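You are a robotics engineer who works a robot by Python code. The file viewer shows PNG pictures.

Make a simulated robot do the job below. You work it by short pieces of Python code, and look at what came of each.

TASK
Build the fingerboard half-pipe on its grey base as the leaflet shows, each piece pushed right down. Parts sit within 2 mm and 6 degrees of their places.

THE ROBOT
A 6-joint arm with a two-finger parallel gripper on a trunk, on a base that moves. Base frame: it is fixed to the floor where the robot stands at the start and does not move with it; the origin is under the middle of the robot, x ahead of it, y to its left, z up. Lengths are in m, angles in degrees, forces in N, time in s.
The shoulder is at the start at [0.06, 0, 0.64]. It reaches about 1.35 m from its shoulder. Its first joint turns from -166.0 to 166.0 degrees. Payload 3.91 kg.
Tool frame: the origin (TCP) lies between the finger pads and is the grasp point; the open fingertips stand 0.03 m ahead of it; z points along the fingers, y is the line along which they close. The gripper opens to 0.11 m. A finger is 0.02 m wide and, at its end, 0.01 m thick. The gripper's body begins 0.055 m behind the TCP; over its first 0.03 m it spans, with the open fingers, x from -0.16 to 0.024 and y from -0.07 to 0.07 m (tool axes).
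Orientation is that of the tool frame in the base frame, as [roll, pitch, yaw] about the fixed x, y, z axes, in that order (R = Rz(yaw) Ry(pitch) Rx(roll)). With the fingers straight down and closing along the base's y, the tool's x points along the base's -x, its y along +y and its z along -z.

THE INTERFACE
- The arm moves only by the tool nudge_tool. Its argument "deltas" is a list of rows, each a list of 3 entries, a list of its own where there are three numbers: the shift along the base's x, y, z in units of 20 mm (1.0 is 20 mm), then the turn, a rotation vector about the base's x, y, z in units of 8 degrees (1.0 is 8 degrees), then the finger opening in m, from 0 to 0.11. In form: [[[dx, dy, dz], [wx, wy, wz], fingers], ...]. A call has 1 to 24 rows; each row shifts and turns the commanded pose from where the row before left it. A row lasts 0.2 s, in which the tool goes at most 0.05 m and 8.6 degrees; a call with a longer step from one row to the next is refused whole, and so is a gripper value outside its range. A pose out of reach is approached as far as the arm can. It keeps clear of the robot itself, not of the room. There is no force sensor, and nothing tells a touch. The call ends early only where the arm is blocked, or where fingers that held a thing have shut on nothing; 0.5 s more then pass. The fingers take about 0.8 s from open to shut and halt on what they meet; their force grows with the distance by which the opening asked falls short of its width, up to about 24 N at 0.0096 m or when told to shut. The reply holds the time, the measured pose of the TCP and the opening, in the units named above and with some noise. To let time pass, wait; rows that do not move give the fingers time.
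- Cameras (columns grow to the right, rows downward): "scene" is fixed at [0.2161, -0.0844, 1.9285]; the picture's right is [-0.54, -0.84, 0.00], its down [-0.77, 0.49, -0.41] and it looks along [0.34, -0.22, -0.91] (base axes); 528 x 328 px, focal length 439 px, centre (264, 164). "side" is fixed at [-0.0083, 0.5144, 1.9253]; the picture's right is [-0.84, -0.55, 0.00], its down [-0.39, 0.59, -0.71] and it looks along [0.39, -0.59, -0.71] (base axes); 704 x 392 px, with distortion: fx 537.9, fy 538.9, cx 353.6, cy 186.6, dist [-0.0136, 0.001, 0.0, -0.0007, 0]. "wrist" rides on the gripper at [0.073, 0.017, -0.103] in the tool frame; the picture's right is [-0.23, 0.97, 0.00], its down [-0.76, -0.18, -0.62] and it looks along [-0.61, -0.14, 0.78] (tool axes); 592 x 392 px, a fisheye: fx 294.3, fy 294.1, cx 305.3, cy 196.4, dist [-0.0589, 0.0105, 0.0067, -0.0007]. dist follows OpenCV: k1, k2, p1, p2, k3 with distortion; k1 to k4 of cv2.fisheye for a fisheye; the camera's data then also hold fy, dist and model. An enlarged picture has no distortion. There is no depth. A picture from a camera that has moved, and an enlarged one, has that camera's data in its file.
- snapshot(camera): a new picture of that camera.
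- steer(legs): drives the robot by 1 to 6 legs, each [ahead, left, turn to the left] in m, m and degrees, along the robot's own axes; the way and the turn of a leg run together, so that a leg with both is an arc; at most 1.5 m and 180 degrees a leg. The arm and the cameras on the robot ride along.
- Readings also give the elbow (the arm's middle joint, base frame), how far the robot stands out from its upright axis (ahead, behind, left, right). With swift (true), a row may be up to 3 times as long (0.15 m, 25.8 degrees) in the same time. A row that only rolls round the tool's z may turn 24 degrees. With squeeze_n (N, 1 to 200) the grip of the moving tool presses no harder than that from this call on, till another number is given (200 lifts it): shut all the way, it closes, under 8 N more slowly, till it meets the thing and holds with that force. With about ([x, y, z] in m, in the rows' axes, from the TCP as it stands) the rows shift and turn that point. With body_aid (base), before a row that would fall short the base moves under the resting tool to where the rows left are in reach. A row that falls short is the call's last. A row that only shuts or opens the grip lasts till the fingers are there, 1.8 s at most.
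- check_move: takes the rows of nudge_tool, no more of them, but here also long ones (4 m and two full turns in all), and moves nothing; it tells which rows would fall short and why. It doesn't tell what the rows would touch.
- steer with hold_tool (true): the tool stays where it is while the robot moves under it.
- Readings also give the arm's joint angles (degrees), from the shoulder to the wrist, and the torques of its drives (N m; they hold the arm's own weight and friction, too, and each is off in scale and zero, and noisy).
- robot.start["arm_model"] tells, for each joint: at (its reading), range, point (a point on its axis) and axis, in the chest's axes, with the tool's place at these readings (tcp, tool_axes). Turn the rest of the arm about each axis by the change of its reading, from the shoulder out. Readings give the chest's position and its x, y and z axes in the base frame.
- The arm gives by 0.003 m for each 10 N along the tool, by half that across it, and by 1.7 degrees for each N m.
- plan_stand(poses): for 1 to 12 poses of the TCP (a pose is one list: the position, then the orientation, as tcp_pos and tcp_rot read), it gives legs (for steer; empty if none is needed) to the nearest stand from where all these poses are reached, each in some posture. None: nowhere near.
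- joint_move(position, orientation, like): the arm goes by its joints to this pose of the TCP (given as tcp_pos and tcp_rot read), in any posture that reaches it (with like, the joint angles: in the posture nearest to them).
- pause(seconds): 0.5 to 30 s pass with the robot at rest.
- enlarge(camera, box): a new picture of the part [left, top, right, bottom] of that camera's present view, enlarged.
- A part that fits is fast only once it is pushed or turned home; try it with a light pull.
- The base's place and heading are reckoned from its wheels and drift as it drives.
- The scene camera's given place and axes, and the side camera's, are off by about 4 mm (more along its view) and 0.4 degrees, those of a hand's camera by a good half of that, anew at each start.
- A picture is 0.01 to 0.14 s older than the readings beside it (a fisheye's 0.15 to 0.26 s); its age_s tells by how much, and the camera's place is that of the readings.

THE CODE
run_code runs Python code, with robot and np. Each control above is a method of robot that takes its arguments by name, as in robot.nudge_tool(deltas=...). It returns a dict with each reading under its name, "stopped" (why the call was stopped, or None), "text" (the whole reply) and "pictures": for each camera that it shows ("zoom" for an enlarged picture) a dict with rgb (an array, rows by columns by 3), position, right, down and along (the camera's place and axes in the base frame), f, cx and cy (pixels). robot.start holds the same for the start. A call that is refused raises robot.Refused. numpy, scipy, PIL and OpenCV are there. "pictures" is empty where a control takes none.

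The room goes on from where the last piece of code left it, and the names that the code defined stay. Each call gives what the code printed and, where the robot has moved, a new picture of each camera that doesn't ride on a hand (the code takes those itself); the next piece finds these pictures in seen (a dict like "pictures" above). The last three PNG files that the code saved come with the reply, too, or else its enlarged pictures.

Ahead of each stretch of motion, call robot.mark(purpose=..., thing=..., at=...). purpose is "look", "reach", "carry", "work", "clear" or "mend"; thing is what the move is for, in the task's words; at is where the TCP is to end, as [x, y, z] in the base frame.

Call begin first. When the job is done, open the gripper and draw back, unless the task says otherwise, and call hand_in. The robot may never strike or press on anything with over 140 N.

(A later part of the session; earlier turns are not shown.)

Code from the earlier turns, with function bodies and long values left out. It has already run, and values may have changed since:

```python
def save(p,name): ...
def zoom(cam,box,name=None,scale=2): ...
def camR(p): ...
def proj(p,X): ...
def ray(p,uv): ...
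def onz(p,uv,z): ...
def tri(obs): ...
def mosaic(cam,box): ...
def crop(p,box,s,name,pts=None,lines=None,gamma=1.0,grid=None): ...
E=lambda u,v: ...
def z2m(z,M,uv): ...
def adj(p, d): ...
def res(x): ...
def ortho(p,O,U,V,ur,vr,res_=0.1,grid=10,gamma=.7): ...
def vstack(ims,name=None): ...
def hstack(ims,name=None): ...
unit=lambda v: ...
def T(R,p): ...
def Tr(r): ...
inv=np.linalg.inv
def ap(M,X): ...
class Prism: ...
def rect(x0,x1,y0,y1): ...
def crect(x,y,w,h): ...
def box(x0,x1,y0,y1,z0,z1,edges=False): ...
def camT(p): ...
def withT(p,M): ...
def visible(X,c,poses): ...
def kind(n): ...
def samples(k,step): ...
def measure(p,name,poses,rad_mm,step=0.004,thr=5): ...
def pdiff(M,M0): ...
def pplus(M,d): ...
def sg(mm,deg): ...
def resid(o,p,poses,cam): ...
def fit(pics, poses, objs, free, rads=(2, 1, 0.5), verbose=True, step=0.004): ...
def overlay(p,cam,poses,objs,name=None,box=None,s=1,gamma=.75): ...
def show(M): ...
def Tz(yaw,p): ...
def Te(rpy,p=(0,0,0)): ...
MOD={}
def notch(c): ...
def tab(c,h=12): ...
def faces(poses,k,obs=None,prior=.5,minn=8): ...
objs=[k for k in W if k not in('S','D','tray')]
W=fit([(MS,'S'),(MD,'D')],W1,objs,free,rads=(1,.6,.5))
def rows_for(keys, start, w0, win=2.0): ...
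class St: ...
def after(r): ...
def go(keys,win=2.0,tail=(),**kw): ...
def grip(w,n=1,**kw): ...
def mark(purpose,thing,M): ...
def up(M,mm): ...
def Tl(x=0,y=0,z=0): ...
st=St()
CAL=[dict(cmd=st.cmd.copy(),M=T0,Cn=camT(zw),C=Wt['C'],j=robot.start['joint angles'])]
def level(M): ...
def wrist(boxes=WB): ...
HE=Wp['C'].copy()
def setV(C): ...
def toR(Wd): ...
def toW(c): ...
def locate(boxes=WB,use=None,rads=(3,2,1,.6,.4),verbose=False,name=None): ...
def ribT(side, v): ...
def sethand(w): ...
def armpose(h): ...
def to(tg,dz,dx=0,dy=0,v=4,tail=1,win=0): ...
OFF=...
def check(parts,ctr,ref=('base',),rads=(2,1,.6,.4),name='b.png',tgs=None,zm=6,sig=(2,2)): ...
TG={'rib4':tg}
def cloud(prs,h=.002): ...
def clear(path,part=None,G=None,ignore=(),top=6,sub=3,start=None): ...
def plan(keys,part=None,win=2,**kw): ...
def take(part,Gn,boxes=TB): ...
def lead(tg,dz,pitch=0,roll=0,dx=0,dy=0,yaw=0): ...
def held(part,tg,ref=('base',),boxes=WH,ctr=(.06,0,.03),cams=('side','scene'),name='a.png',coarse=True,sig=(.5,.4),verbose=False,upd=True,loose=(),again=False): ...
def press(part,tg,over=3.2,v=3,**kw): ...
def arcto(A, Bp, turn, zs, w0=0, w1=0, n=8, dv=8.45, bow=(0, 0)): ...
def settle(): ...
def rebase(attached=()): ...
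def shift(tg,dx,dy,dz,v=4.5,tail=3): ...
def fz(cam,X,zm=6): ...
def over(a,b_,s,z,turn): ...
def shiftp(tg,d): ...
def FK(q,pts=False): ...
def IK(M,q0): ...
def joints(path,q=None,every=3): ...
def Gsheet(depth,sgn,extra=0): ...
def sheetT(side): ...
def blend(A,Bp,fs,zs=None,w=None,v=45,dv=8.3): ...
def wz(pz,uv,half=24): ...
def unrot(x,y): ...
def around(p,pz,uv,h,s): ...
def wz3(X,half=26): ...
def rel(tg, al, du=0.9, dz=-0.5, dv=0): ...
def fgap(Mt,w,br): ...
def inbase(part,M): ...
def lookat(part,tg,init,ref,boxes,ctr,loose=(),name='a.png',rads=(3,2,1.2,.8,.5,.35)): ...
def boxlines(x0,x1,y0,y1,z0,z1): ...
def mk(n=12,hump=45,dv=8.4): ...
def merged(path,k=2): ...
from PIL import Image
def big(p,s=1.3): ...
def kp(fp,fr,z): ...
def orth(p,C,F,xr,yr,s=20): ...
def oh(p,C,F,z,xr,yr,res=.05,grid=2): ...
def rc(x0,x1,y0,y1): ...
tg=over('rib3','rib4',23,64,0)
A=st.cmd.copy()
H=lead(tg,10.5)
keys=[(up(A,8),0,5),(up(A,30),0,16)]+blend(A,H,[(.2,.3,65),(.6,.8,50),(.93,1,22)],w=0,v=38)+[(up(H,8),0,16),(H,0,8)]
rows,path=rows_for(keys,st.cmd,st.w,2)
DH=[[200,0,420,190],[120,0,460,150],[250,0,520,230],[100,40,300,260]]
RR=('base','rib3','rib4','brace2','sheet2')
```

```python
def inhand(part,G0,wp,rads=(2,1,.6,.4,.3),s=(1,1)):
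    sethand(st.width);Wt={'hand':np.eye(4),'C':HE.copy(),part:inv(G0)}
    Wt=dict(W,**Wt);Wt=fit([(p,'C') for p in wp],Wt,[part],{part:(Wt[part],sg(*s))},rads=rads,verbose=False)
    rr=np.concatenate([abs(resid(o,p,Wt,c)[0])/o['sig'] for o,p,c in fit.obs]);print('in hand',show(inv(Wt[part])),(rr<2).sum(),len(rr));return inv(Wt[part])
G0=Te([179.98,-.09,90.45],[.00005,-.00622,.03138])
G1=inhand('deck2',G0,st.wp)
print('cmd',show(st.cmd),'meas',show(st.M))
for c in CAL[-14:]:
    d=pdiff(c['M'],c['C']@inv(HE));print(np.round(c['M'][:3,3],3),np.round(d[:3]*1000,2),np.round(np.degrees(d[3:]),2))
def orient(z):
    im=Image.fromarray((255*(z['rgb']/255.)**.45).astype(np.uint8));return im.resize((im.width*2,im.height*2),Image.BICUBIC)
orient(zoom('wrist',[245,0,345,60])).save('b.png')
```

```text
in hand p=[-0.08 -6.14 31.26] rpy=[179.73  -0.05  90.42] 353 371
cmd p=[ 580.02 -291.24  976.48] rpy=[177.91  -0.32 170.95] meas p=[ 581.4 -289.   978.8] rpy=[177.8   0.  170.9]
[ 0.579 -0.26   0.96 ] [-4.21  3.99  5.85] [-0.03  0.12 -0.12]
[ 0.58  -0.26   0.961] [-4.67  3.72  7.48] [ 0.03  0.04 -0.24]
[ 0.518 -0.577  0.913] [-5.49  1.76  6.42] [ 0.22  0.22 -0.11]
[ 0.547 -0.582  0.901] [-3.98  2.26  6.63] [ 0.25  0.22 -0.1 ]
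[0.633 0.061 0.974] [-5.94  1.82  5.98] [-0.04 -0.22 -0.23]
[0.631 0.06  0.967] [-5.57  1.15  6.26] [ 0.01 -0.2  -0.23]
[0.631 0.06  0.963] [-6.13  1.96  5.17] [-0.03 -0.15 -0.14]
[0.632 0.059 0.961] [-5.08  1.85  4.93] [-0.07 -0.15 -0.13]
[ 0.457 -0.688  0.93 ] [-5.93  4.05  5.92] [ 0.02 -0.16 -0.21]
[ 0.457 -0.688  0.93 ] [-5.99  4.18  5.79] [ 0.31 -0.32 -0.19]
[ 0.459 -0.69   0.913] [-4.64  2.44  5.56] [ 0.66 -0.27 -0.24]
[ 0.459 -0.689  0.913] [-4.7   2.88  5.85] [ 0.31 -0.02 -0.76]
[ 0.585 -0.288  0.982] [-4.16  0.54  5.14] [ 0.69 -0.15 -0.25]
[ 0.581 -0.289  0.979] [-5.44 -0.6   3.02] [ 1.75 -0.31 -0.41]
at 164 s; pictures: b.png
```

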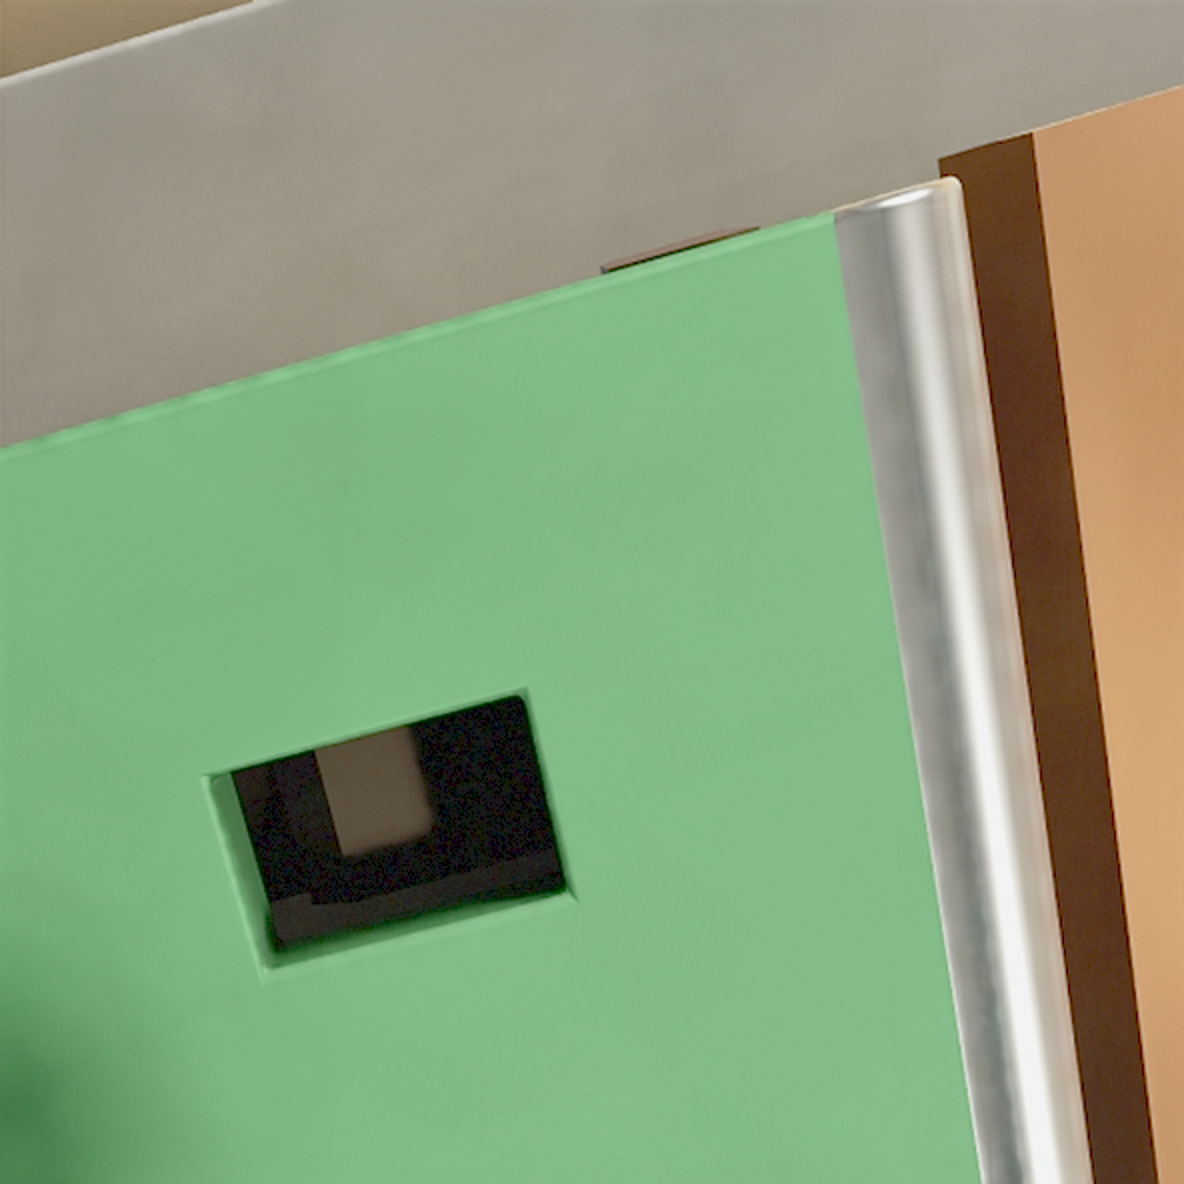

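```python
def held2(part,tg,ref,boxes,ctr=(0,0,0),offM=(-4.5,2.5,6.0,.15,0,-.2),rads=(1.5,1,.6,.4),again=False,name='a.png',srot=.08,sG=(.15,.1),cams=('side','scene'),loose=(),usefix=True,usew=True):
    sethand(st.width);h=pplus(st.M,-np.r_[np.array(offM[:3])/1000,np.radians(offM[3:])]);Wt=dict(W,hand=h,C=h@HE,arm=armpose(h));Wt[part]=h@inv(st.G)
    wp=st.wp if again else wrist(boxes)
    pw=[(p,'C') for p in wp];pf=st.pf if again else [(fz(c,ap(Wt[part],x)),'S' if c=='scene' else 'D') for c in cams for x in np.atleast_2d(ctr)]
    fr={'C':(Wt['C'],sg(2,srot)),part:(Wt[part],sg(5,3))};fr.update({k:(W[k],sg(.2,.15)) for k in loose})
    Wt=fit((pw if usew else [])+(pf if usefix else []),Wt,list(ref)+[part],fr,rads=rads,verbose=False,links=[(part,'C',inv(HE)@inv(st.G),sg(*sG))])
    d=pdiff(st.M,Wt['C']@inv(HE));setV(Wt['C']);G=inv(Wt[part])@st.V;Wt['hand']=st.V
    cnt={}
    for o,p,c in fit.obs:
        r=abs(resid(o,p,Wt,c)[0])/o['sig'];k=(c,o['obj']);cnt[k]=cnt.get(k,0)+np.array([(r<2).sum(),len(r)])
    st.offM=np.r_[d[:3]*1000,offM[3:]]
    print('offM',np.round(d[:3]*1000,2),np.round(np.degrees(d[3:]),2),'off',np.round(st.off[:3]*1000,2),np.round(np.degrees(st.off[3:]),2),' '.join('%s.%s %d/%d'%(*k,*v) for k,v in cnt.items()))
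    print('  tool in part',show(G));print('  PART in target',show(inv(tg)@Wt[part]),'keys',np.round((ap(inv(tg)@Wt[part],st.key)-st.key)*1000,2).tolist())
    for k in loose:print('   ',k,show(inv(TG[k])@Wt[k]))
    W[part]=Wt[part];st.Wt=Wt;st.wp=wp;st.pf=pf
    if name:hstack([overlay(p,c,Wt,list(ref)+[part]) for p,c in pw[:2]+pf[:1]],name)
st.G=Te([179.85,-.05,90.42],[0,-.00616,.0313])
held2('deck2',tg,RR,DH,again=True,usew=False)
held2('deck2',tg,RR,DH,again=True,usefix=False)
held2('deck2',tg,RR,DH,again=True)
overlay(st.pf[0][0],'D',st.Wt,list(RR)+['deck2'],name='b.png',s=2.5)
hstack([overlay(p,'C',st.Wt,list(RR)+['deck2'],s=1.5) for p in st.wp[2:]],'c.png')
```

```text
offM [-5.76  4.81  8.17] [ 0.1  -0.04 -0.23] off [-7.15  2.57  5.86] [ 0.04  0.3  -0.18] D.base 30/34 D.rib3 5/5 D.rib4 19/21 D.brace2 29/30 D.sheet2 73/73 D.deck2 86/87 S.base 9/9 S.sheet2 11/11
  tool in part p=[ 0.05 -6.11 31.32] rpy=[179.93   0.02  90.37]
  PART in target p=[-2.56 -1.32  4.88] rpy=[ 0.06 -2.03 -0.1 ] keys [[-2.48, -1.32, 4.93], [-2.65, -1.32, 4.83]]
offM [-4.81  3.42  6.03] [ 0.   -0.14 -0.33] off [-6.19  1.19  3.72] [-0.05  0.19 -0.28] C.base 277/296 C.rib3 15/19 C.rib4 0/1 C.brace2 1/2 C.sheet2 185/207 C.deck2 347/366
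  tool in part p=[-0.04 -6.13 31.24] rpy=[179.83  -0.03  90.43]
  PART in target p=[-1.28 -0.1   7.11] rpy=[ 0.12 -2.   -0.07] keys [[-1.23, -0.1, 7.21], [-1.34, -0.1, 7.01]]
offM [-4.78  3.51  6.35] [-0.17 -0.11 -0.33] off [-6.16  1.28  4.03] [-0.23  0.22 -0.28] C.base 281/308 C.rib3 16/19 C.rib4 2/11 C.sheet2 186/214 C.deck2 348/369 C.brace2 0/1 D.base 30/34 D.rib3 5/5 D.rib4 19/21 D.brace2 29/30 D.sheet2 73/73 D.deck2 89/90 S.base 9/9 S.sheet2 11/11
  tool in part p=[ 0.01 -6.13 31.31] rpy=[179.9   -0.04  90.42]
  PART in target p=[-1.29 -0.08  6.72] rpy=[ 0.12 -2.25 -0.06] keys [[-1.24, -0.08, 6.82], [-1.34, -0.08, 6.62]]
at 164 s; pictures: a.png, b.png, c.png
```

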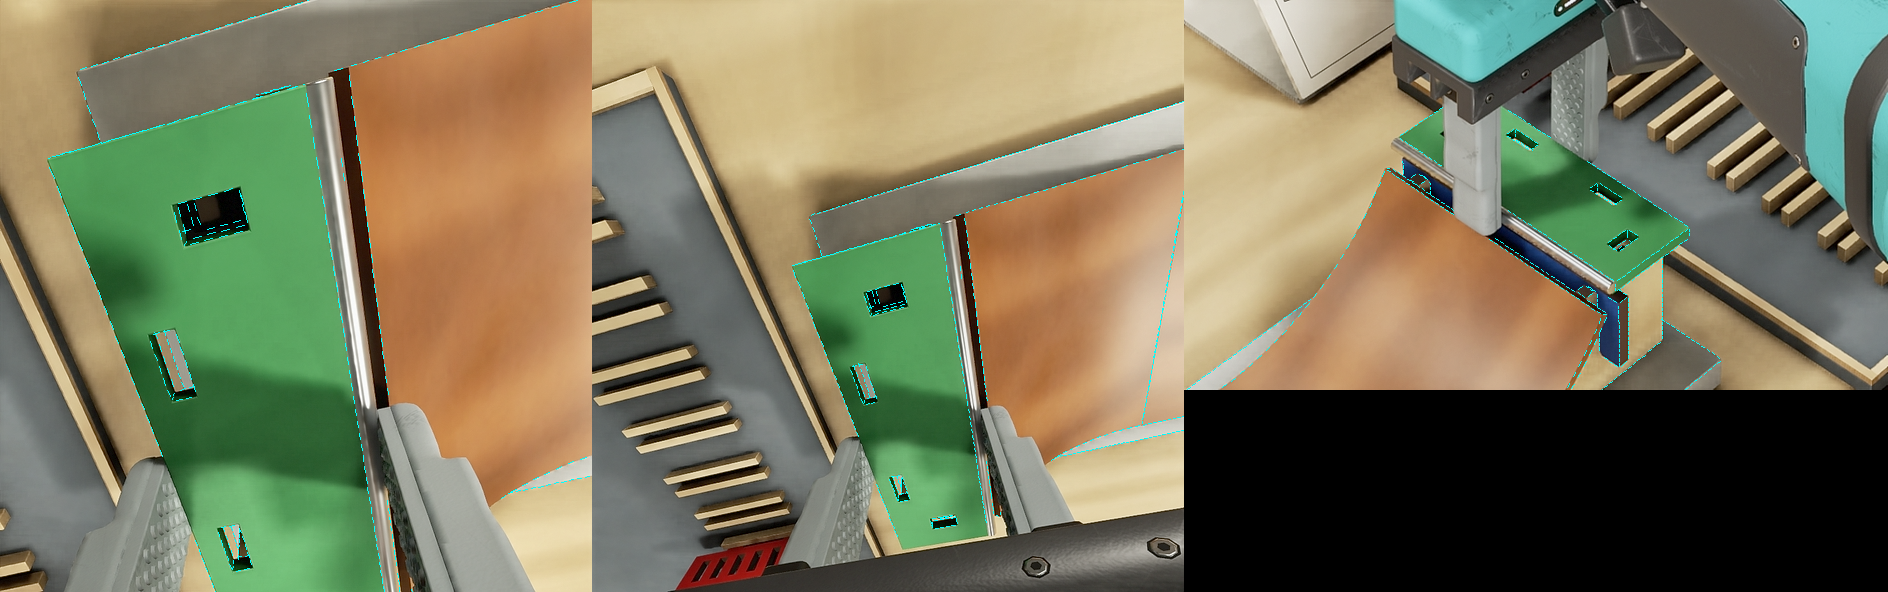

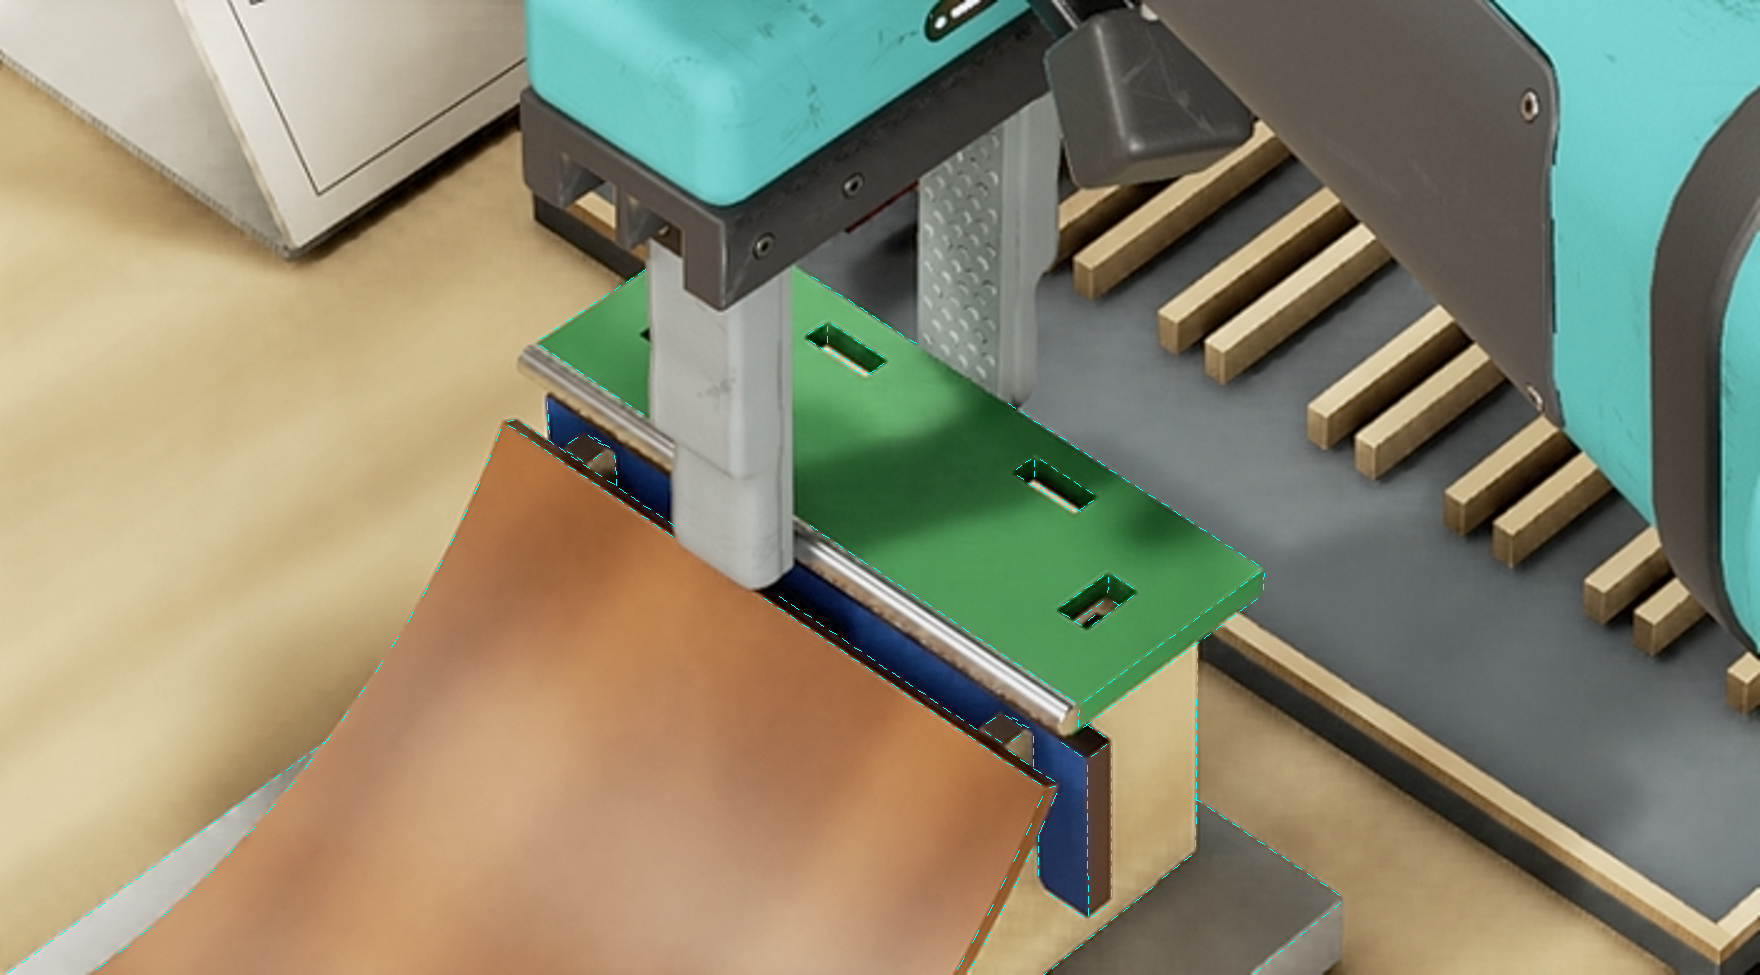

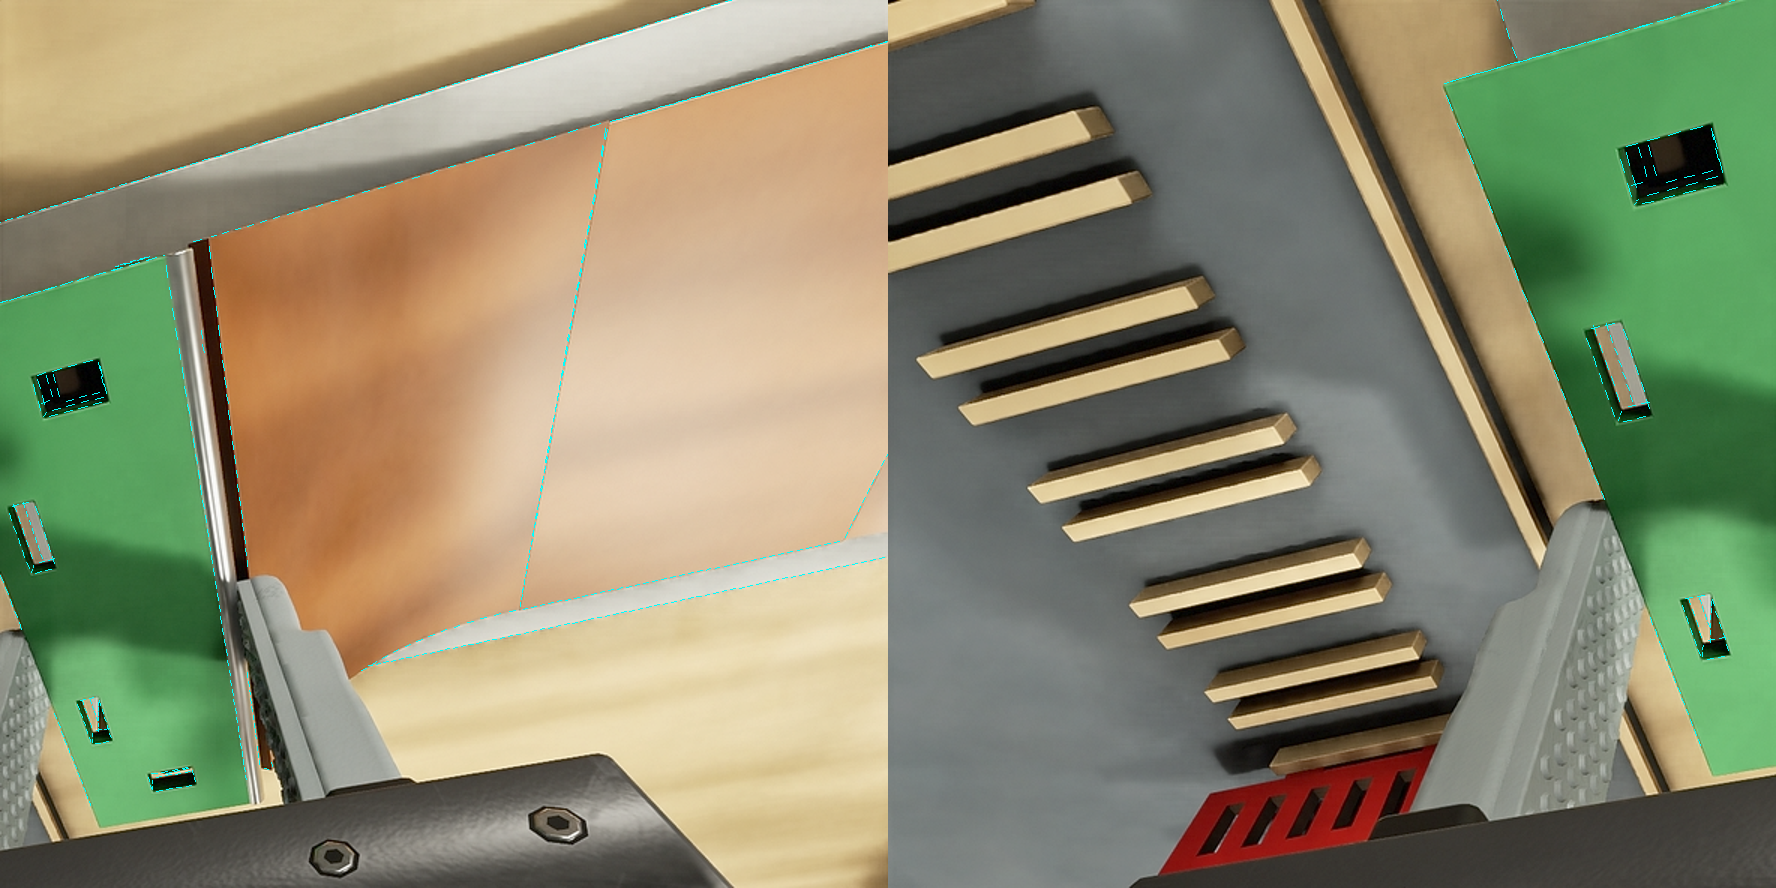

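```python
zs=[zoom('wrist',[245,0,345,60]) for i in range(6)]
z=dict(zs[0],rgb=np.clip(np.mean([q['rgb'].astype(float) for q in zs],0)*3,0,255).astype(np.uint8))
C=st.Wt['C']
a=ortho(withT(z,C),ap(tg,[0,0,.006]),tg[:3,0],tg[:3,1],(-12,12),(42,58),.03,2,.55)
b=ortho(withT(zs[0],C),ap(tg,[0,0,0]),tg[:3,0],tg[:3,1],(6,32),(56,72),.03,2,.55)
hstack([a,b],'a.png');print(show(inv(tg)@W['brace2']),show(inv(tg)@W['rib4']));print(np.round(MOD['rib'][0].loops[0]*1000,1).tolist())
```

```text
p=[14.73  0.23 -0.63] rpy=[ -0.04   0.08 -90.01] p=[-22.94  50.44 -64.07] rpy=[ 0.13 -0.05 -0.02]
[[0.0, 0.0], [10.0, 0.0], [10.0, -8.5], [11.5, -10.0], [88.5, -10.0], [90.0, -8.5], [90.0, 0.0], [133.9, 0.0], [133.9, 3.9], [123.3, 6.2], [113.0, 9.5], [103.0, 13.6], [93.4, 18.6], [84.3, 24.4], [75.7, 31.0], [67.7, 38.3], [60.4, 46.3], [53.8, 54.9], [48.0, 64.0], [42.8, 64.0], [41.4, 62.5], [41.4, 44.0], [34.6, 44.0], [34.6, 62.5], [33.2, 64.0], [29.0, 64.0], [29.0, 68.5], [27.5, 70.0], [18.5, 70.0], [17.0, 68.5], [17.0, 64.0], [0.0, 64.0]]
at 164 s; pictures: a.png
```

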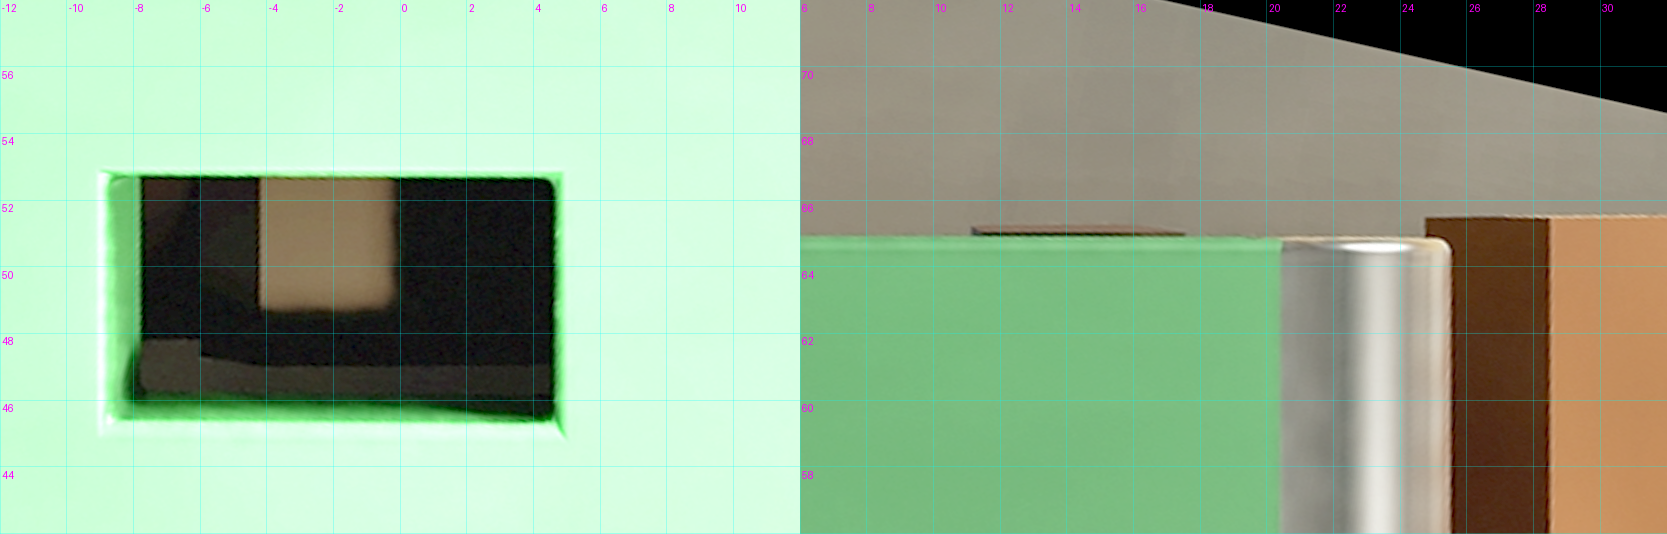

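```python
st.off=np.r_[np.array([-6.17,1.23,3.9])/1000,np.radians([-.05,.1,-.28])]
go([(lead(tg,6.6,dx=.1,dy=.15),0,2)],win=0,tail=[0]*3)
held2('deck2',tg,RR,DH,offM=(-4.8,3.3,6.1,.05,-.05,-.25))
def hole(tg,box=[245,0,345,60],name='b.png',sy=1):
    zs=[zoom('wrist',box) for i in range(5)]
    z=dict(zs[0],rgb=np.clip(np.mean([q['rgb'].astype(float) for q in zs],0)*2,0,255).astype(np.uint8))
    ortho(withT(z,st.Wt['C']),ap(tg,[0,0,.006]),tg[:3,0],sy*tg[:3,1],(-12,12),(42,58),.03,2,.55).save(name)
hole(tg)
```

```text
t=165.0 tcp [0.5818, -0.2863, 0.9773] [180.0, -0.1, 171.0] w 0.0498 err mm [1.64 2.36 1.05] deg [-0.09 -0.03 -0.  ] 
   j [28.9, 0.0, 0.0, 99.8, 0.1, 80.2, -19.8] tq [-1.29, -28.35, -1.23, -19.3, 0.32, -0.38, 0.05]
offM [-4.89  3.76  5.12] [-0.23 -0.18 -0.22] off [-6.53  1.4   4.07] [-0.14 -0.15 -0.22] C.base 238/259 C.rib3 16/16 C.rib4 3/7 C.sheet2 185/197 C.deck2 331/341 C.brace2 0/1 D.base 32/35 D.rib3 1/1 D.rib4 18/19 D.brace2 28/29 D.sheet2 72/72 D.deck2 91/91 S.base 9/9 S.sheet2 9/9
  tool in part p=[-0.01 -6.08 31.32] rpy=[179.87   0.05  90.45]
  PART in target p=[ 0.04 -0.11  6.45] rpy=[ 0.36 -0.06 -0.09] keys [[0.13, -0.11, 6.76], [-0.04, -0.11, 6.13]]
at 165 s; pictures: scene, side, a.png, b.png
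```

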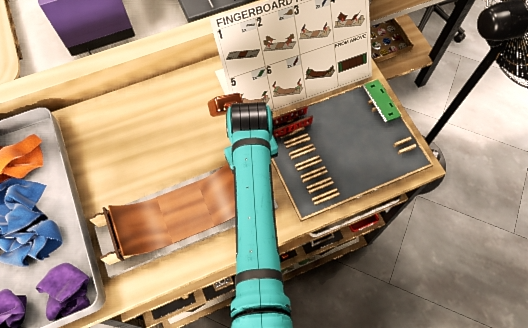

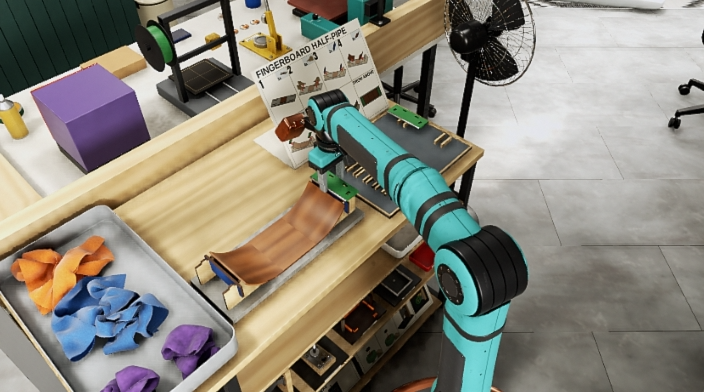

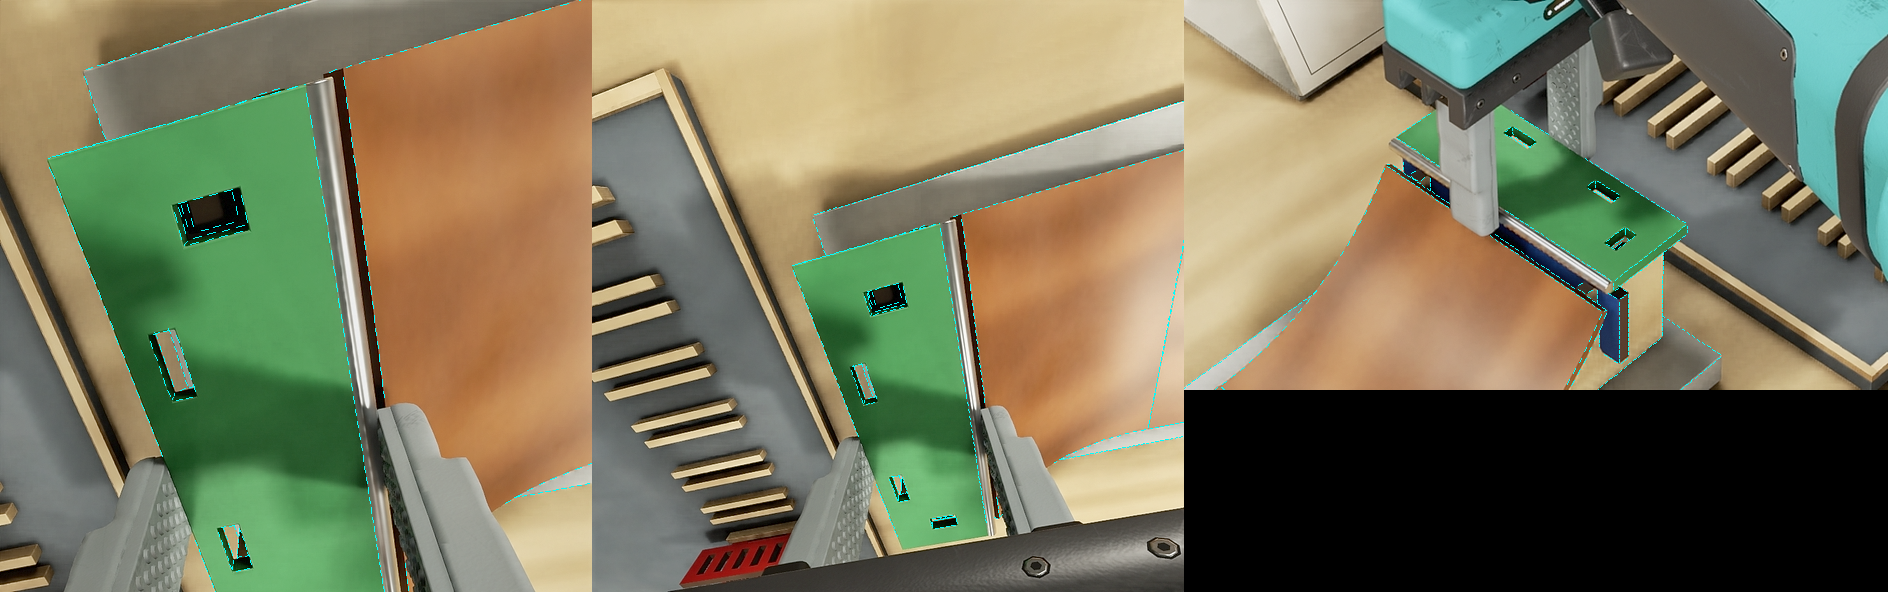

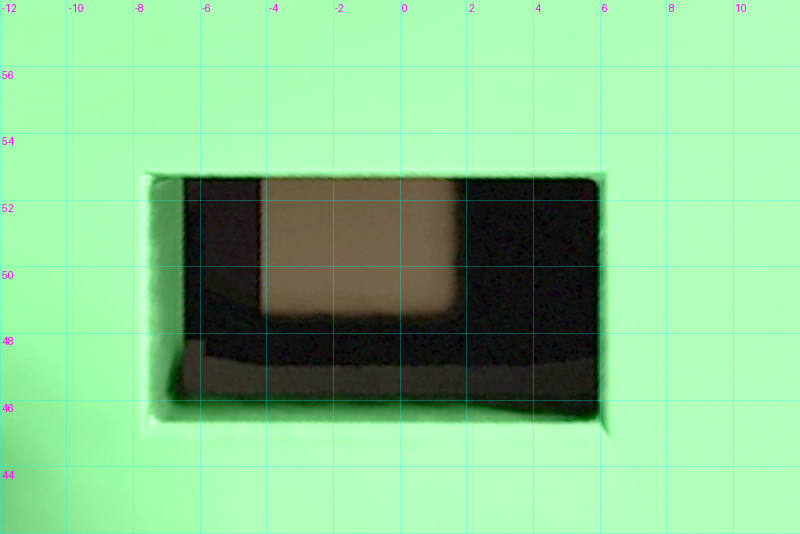

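```python
shift(tg,0,.2,-3.2,v=2)
G1=inhand('deck2',st.G,wrist(DH))
held2('deck2',tg,RR,DH,offM=(-4.8,3.5,5.6,0,-.1,-.25),sG=(.4,.4));hole(tg)
```

```text
t=166.1 tcp [0.5814, -0.2871, 0.9759] [180.0, -0.1, 171.0] w 0.0498 err mm [1.44 1.53 2.85] deg [-0.09 -0.03 -0.  ] 
   j [28.9, -0.1, 0.0, 100.1, 0.1, 79.9, -19.9] tq [-0.82, -29.12, -0.74, -19.53, 0.2, -0.29, 0.08]
in hand p=[-0.23 -6.03 31.31] rpy=[179.47   0.19  90.49] 337 348
offM [-4.61  2.83  6.47] [-0.31 -0.21 -0.23] off [-6.05  1.3   3.63] [-0.22 -0.19 -0.22] C.base 256/277 C.rib3 12/12 C.rib4 2/22 C.sheet2 228/243 C.deck2 359/377 D.base 31/35 D.rib4 15/16 D.brace2 25/26 D.sheet2 70/71 D.deck2 98/100 S.base 9/9 S.sheet2 9/9
  tool in part p=[ 0.02 -6.1  31.32] rpy=[179.92   0.04  90.44]
  PART in target p=[0.1  0.61 3.7 ] rpy=[ 0.4  -0.19 -0.08] keys [[0.17, 0.61, 4.05], [0.03, 0.61, 3.35]]
at 166 s; pictures: scene, side, a.png, b.png
```

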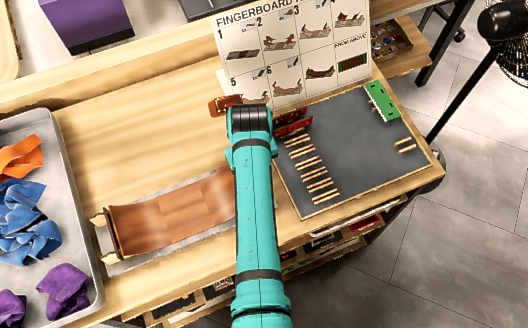

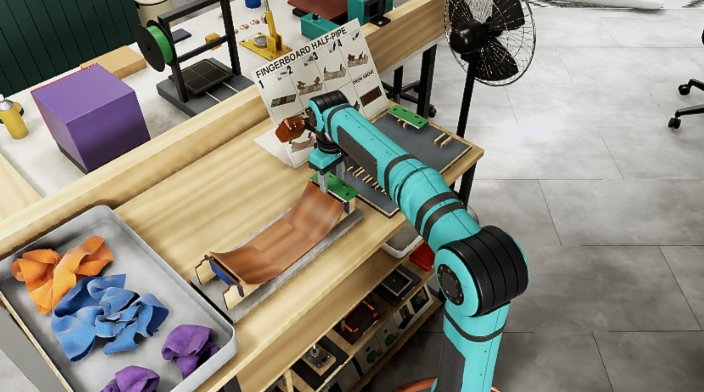

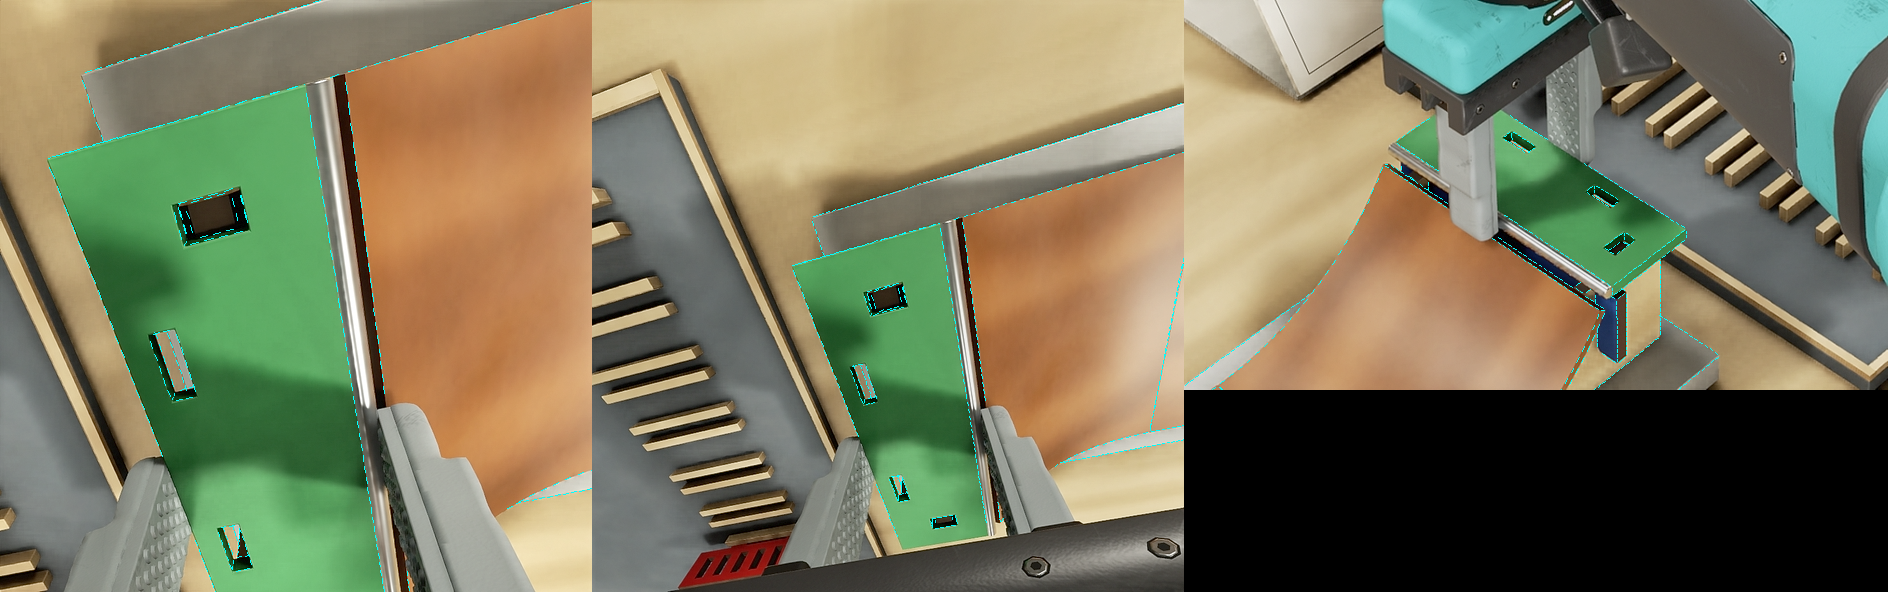

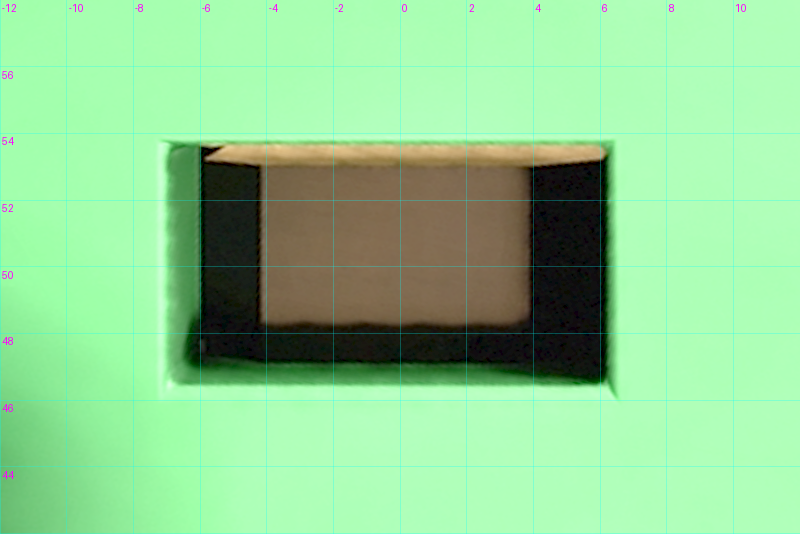

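```python
mark('work','green deck',lead(tg,0))
shift(tg,0,-.3,-4.7,v=2.5)
held2('deck2',tg,RR,DH,offM=(-4.8,3.2,5.8,0,-.1,-.25),sG=(.4,.4),loose=('sheet2',));hole(tg)
```

```text
t=167.2 tcp [0.5825, -0.2865, 0.9732] [179.6, 0.0, 171.0] w 0.0498 err mm [2.24 2.18 4.85] deg [ 0.29 -0.19 -0.  ] 
   j [28.9, 0.0, 0.0, 100.3, 0.3, 79.7, -20.0] tq [-1.18, -24.17, -1.1, -16.46, -0.03, -0.31, 0.01]
offM [-3.73  2.95  6.23] [-0.01 -0.06 -0.27] off [-5.97  0.77  1.38] [-0.3   0.13 -0.27] C.base 209/227 C.rib3 18/22 C.rib4 6/10 C.brace2 2/3 C.sheet2 245/255 C.deck2 341/349 D.base 33/39 D.rib3 0/1 D.rib4 13/15 D.brace2 6/26 D.sheet2 75/75 D.deck2 91/91 S.base 9/9 S.sheet2 9/9
  tool in part p=[ 0.04 -6.03 31.2 ] rpy=[-179.99    0.19   90.48]
  PART in target p=[0.71 0.32 1.34] rpy=[ 0.26 -0.41 -0.07] keys [[0.77, 0.32, 1.57], [0.65, 0.32, 1.12]]
    sheet2 p=[ 0.08 -0.36  0.08] rpy=[-0.01  0.3   0.03]
at 167 s; pictures: scene, side, a.png, b.png
```

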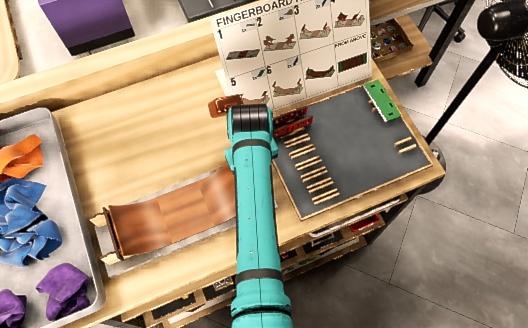

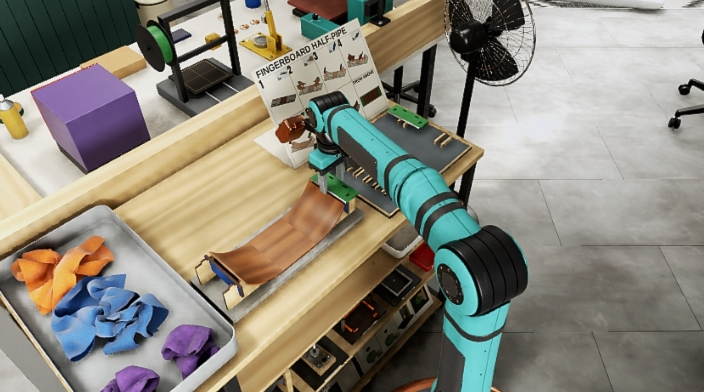

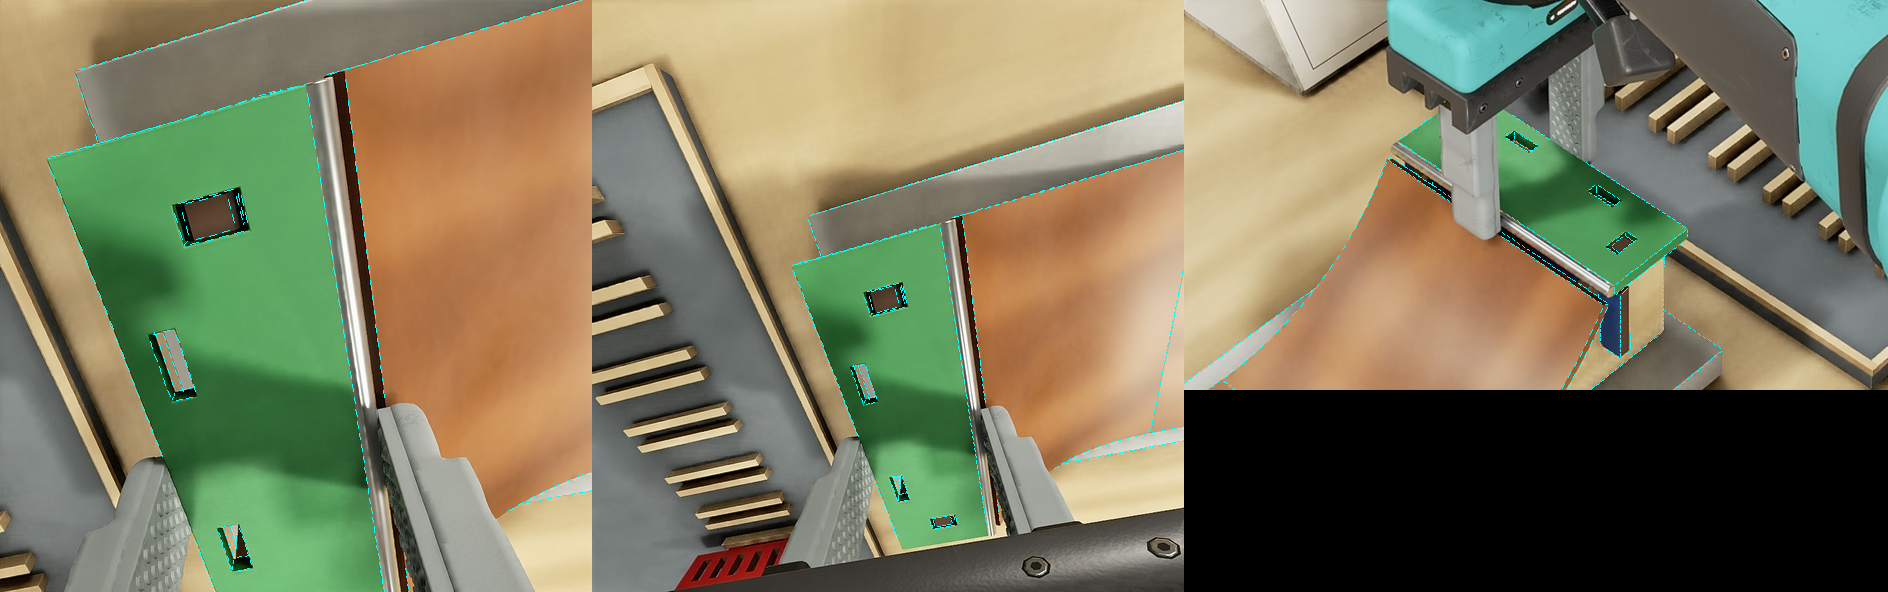

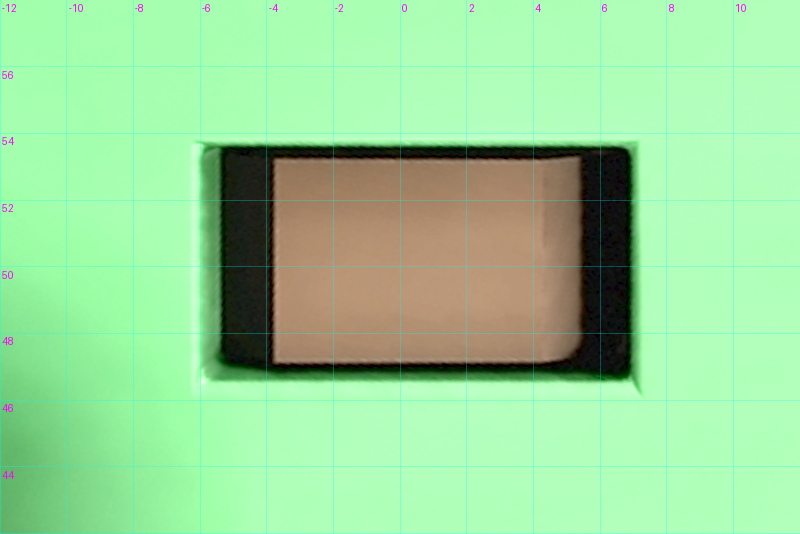

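```python
A=st.cmd.copy()
mark('work','green deck',up(A,3))
go([(up(A,3.1),0,4)],win=0,tail=[0])
grip(.058)
go([(up(A,11),.058,5)],win=0)
grip(.02)
settle()
lookat('deck2',tg,tg,RR,DH,(0,0,0),rads=(2,1.2,.8,.5,.35))
print(show(inv(tg)@W['deck2']),'hand',show(inv(tg)@st.V),np.round(st.off[:3]*1000,2),np.round(np.degrees(st.off[3:]),2))
```

```text
t=167.7 tcp [0.5821, -0.2864, 0.9736] [179.9, -0.1, 171.0] w 0.0498 err mm [1.84 2.28 2.15] deg [ 0.01 -0.04 -0.  ] 
   j [28.9, -0.1, 0.0, 100.4, 0.1, 79.7, -19.9] tq [-1.77, -28.58, -1.09, -18.97, 0.31, -0.04, 0.08]
t=168.3 tcp [0.5828, -0.2855, 0.9738] [179.9, -0.2, 171.0] w 0.0577 err mm [2.54 3.18 2.35] deg [ 0.02  0.06 -0.  ] 
   j [28.8, 0.0, 0.0, 100.2, 0.1, 79.8, -19.8] tq [-1.57, -27.27, -0.78, -19.6, 0.21, -0.15, 0.11]
t=169.1 tcp [0.5818, -0.2862, 0.9811] [179.9, -0.1, 171.0] w 0.0577 err mm [1.54 2.48 1.75] deg [ 0.01 -0.04 -0.  ] 
   j [28.9, -0.1, 0.0, 99.5, 0.1, 80.5, -19.9] tq [-0.67, -28.24, -1.39, -19.36, 0.18, -0.19, 0.02]
t=169.8 tcp [0.5818, -0.2858, 0.9815] [179.8, -0.2, 171.0] w 0.0197 err mm [1.54 2.88 2.15] deg [ 0.12  0.04 -0.  ] 
   j [28.8, -0.1, 0.0, 99.5, 0.1, 80.7, -19.8] tq [-0.93, -27.95, -1.44, -19.39, 0.23, -0.23, 0.01]
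t=170.3 tcp [0.5817, -0.2858, 0.9814] [179.8, -0.2, 171.0] w 0.0197 err mm [1.44 2.88 2.05] deg [ 0.12  0.04 -0.  ] 
   j [28.8, -0.1, 0.0, 99.5, 0.1, 80.7, -19.8] tq [-1.21, -28.23, -0.93, -18.98, 0.16, -0.29, 0.11]
  base C n=27 in=23 med=0.08mm | C n=88 in=83 med=0.04mm | C n=161 in=139 med=0.04mm | C n=4 in=1 med=0.39mm | D n=39 in=34 med=0.12mm | S n=9 in=9 med=0.04mm
  rib4 C n=3 in=0 med=0.31mm | C n=6 in=1 med=0.51mm | C n=4 in=1 med=0.32mm | C n=3 in=0 med=0.32mm | D n=20 in=16 med=0.14mm
  brace2 C n=1 in=1 med=0.09mm | C n=1 in=1 med=0.04mm | C n=1 in=1 med=0.06mm | D n=26 in=16 med=0.31mm
  sheet2 C n=49 in=48 med=0.03mm | C n=85 in=79 med=0.05mm | C n=96 in=90 med=0.07mm | D n=77 in=77 med=0.13mm | S n=9 in=9 med=0.12mm
  deck2 C n=76 in=70 med=0.04mm | C n=74 in=72 med=0.04mm | C n=58 in=54 med=0.07mm | C n=52 in=52 med=0.04mm | D n=83 in=83 med=0.08mm
  rib3 C n=4 in=4 med=0.21mm | C n=5 in=4 med=0.26mm | D n=3 in=3 med=0.07mm
deck2 in its place p=[-0.2  -0.1  -0.02] rpy=[ 0.13 -0.35  0.08]
p=[ 0.2   0.23 -0.32] rpy=[ 0.12 -0.35  0.08] hand p=[ 0.61 -6.   41.32] rpy=[179.62  -0.35  90.39] [-6.15  0.71  3.58] [-0.33 -0.16 -0.25]
at 170 s; pictures: scene, side, a.png
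```

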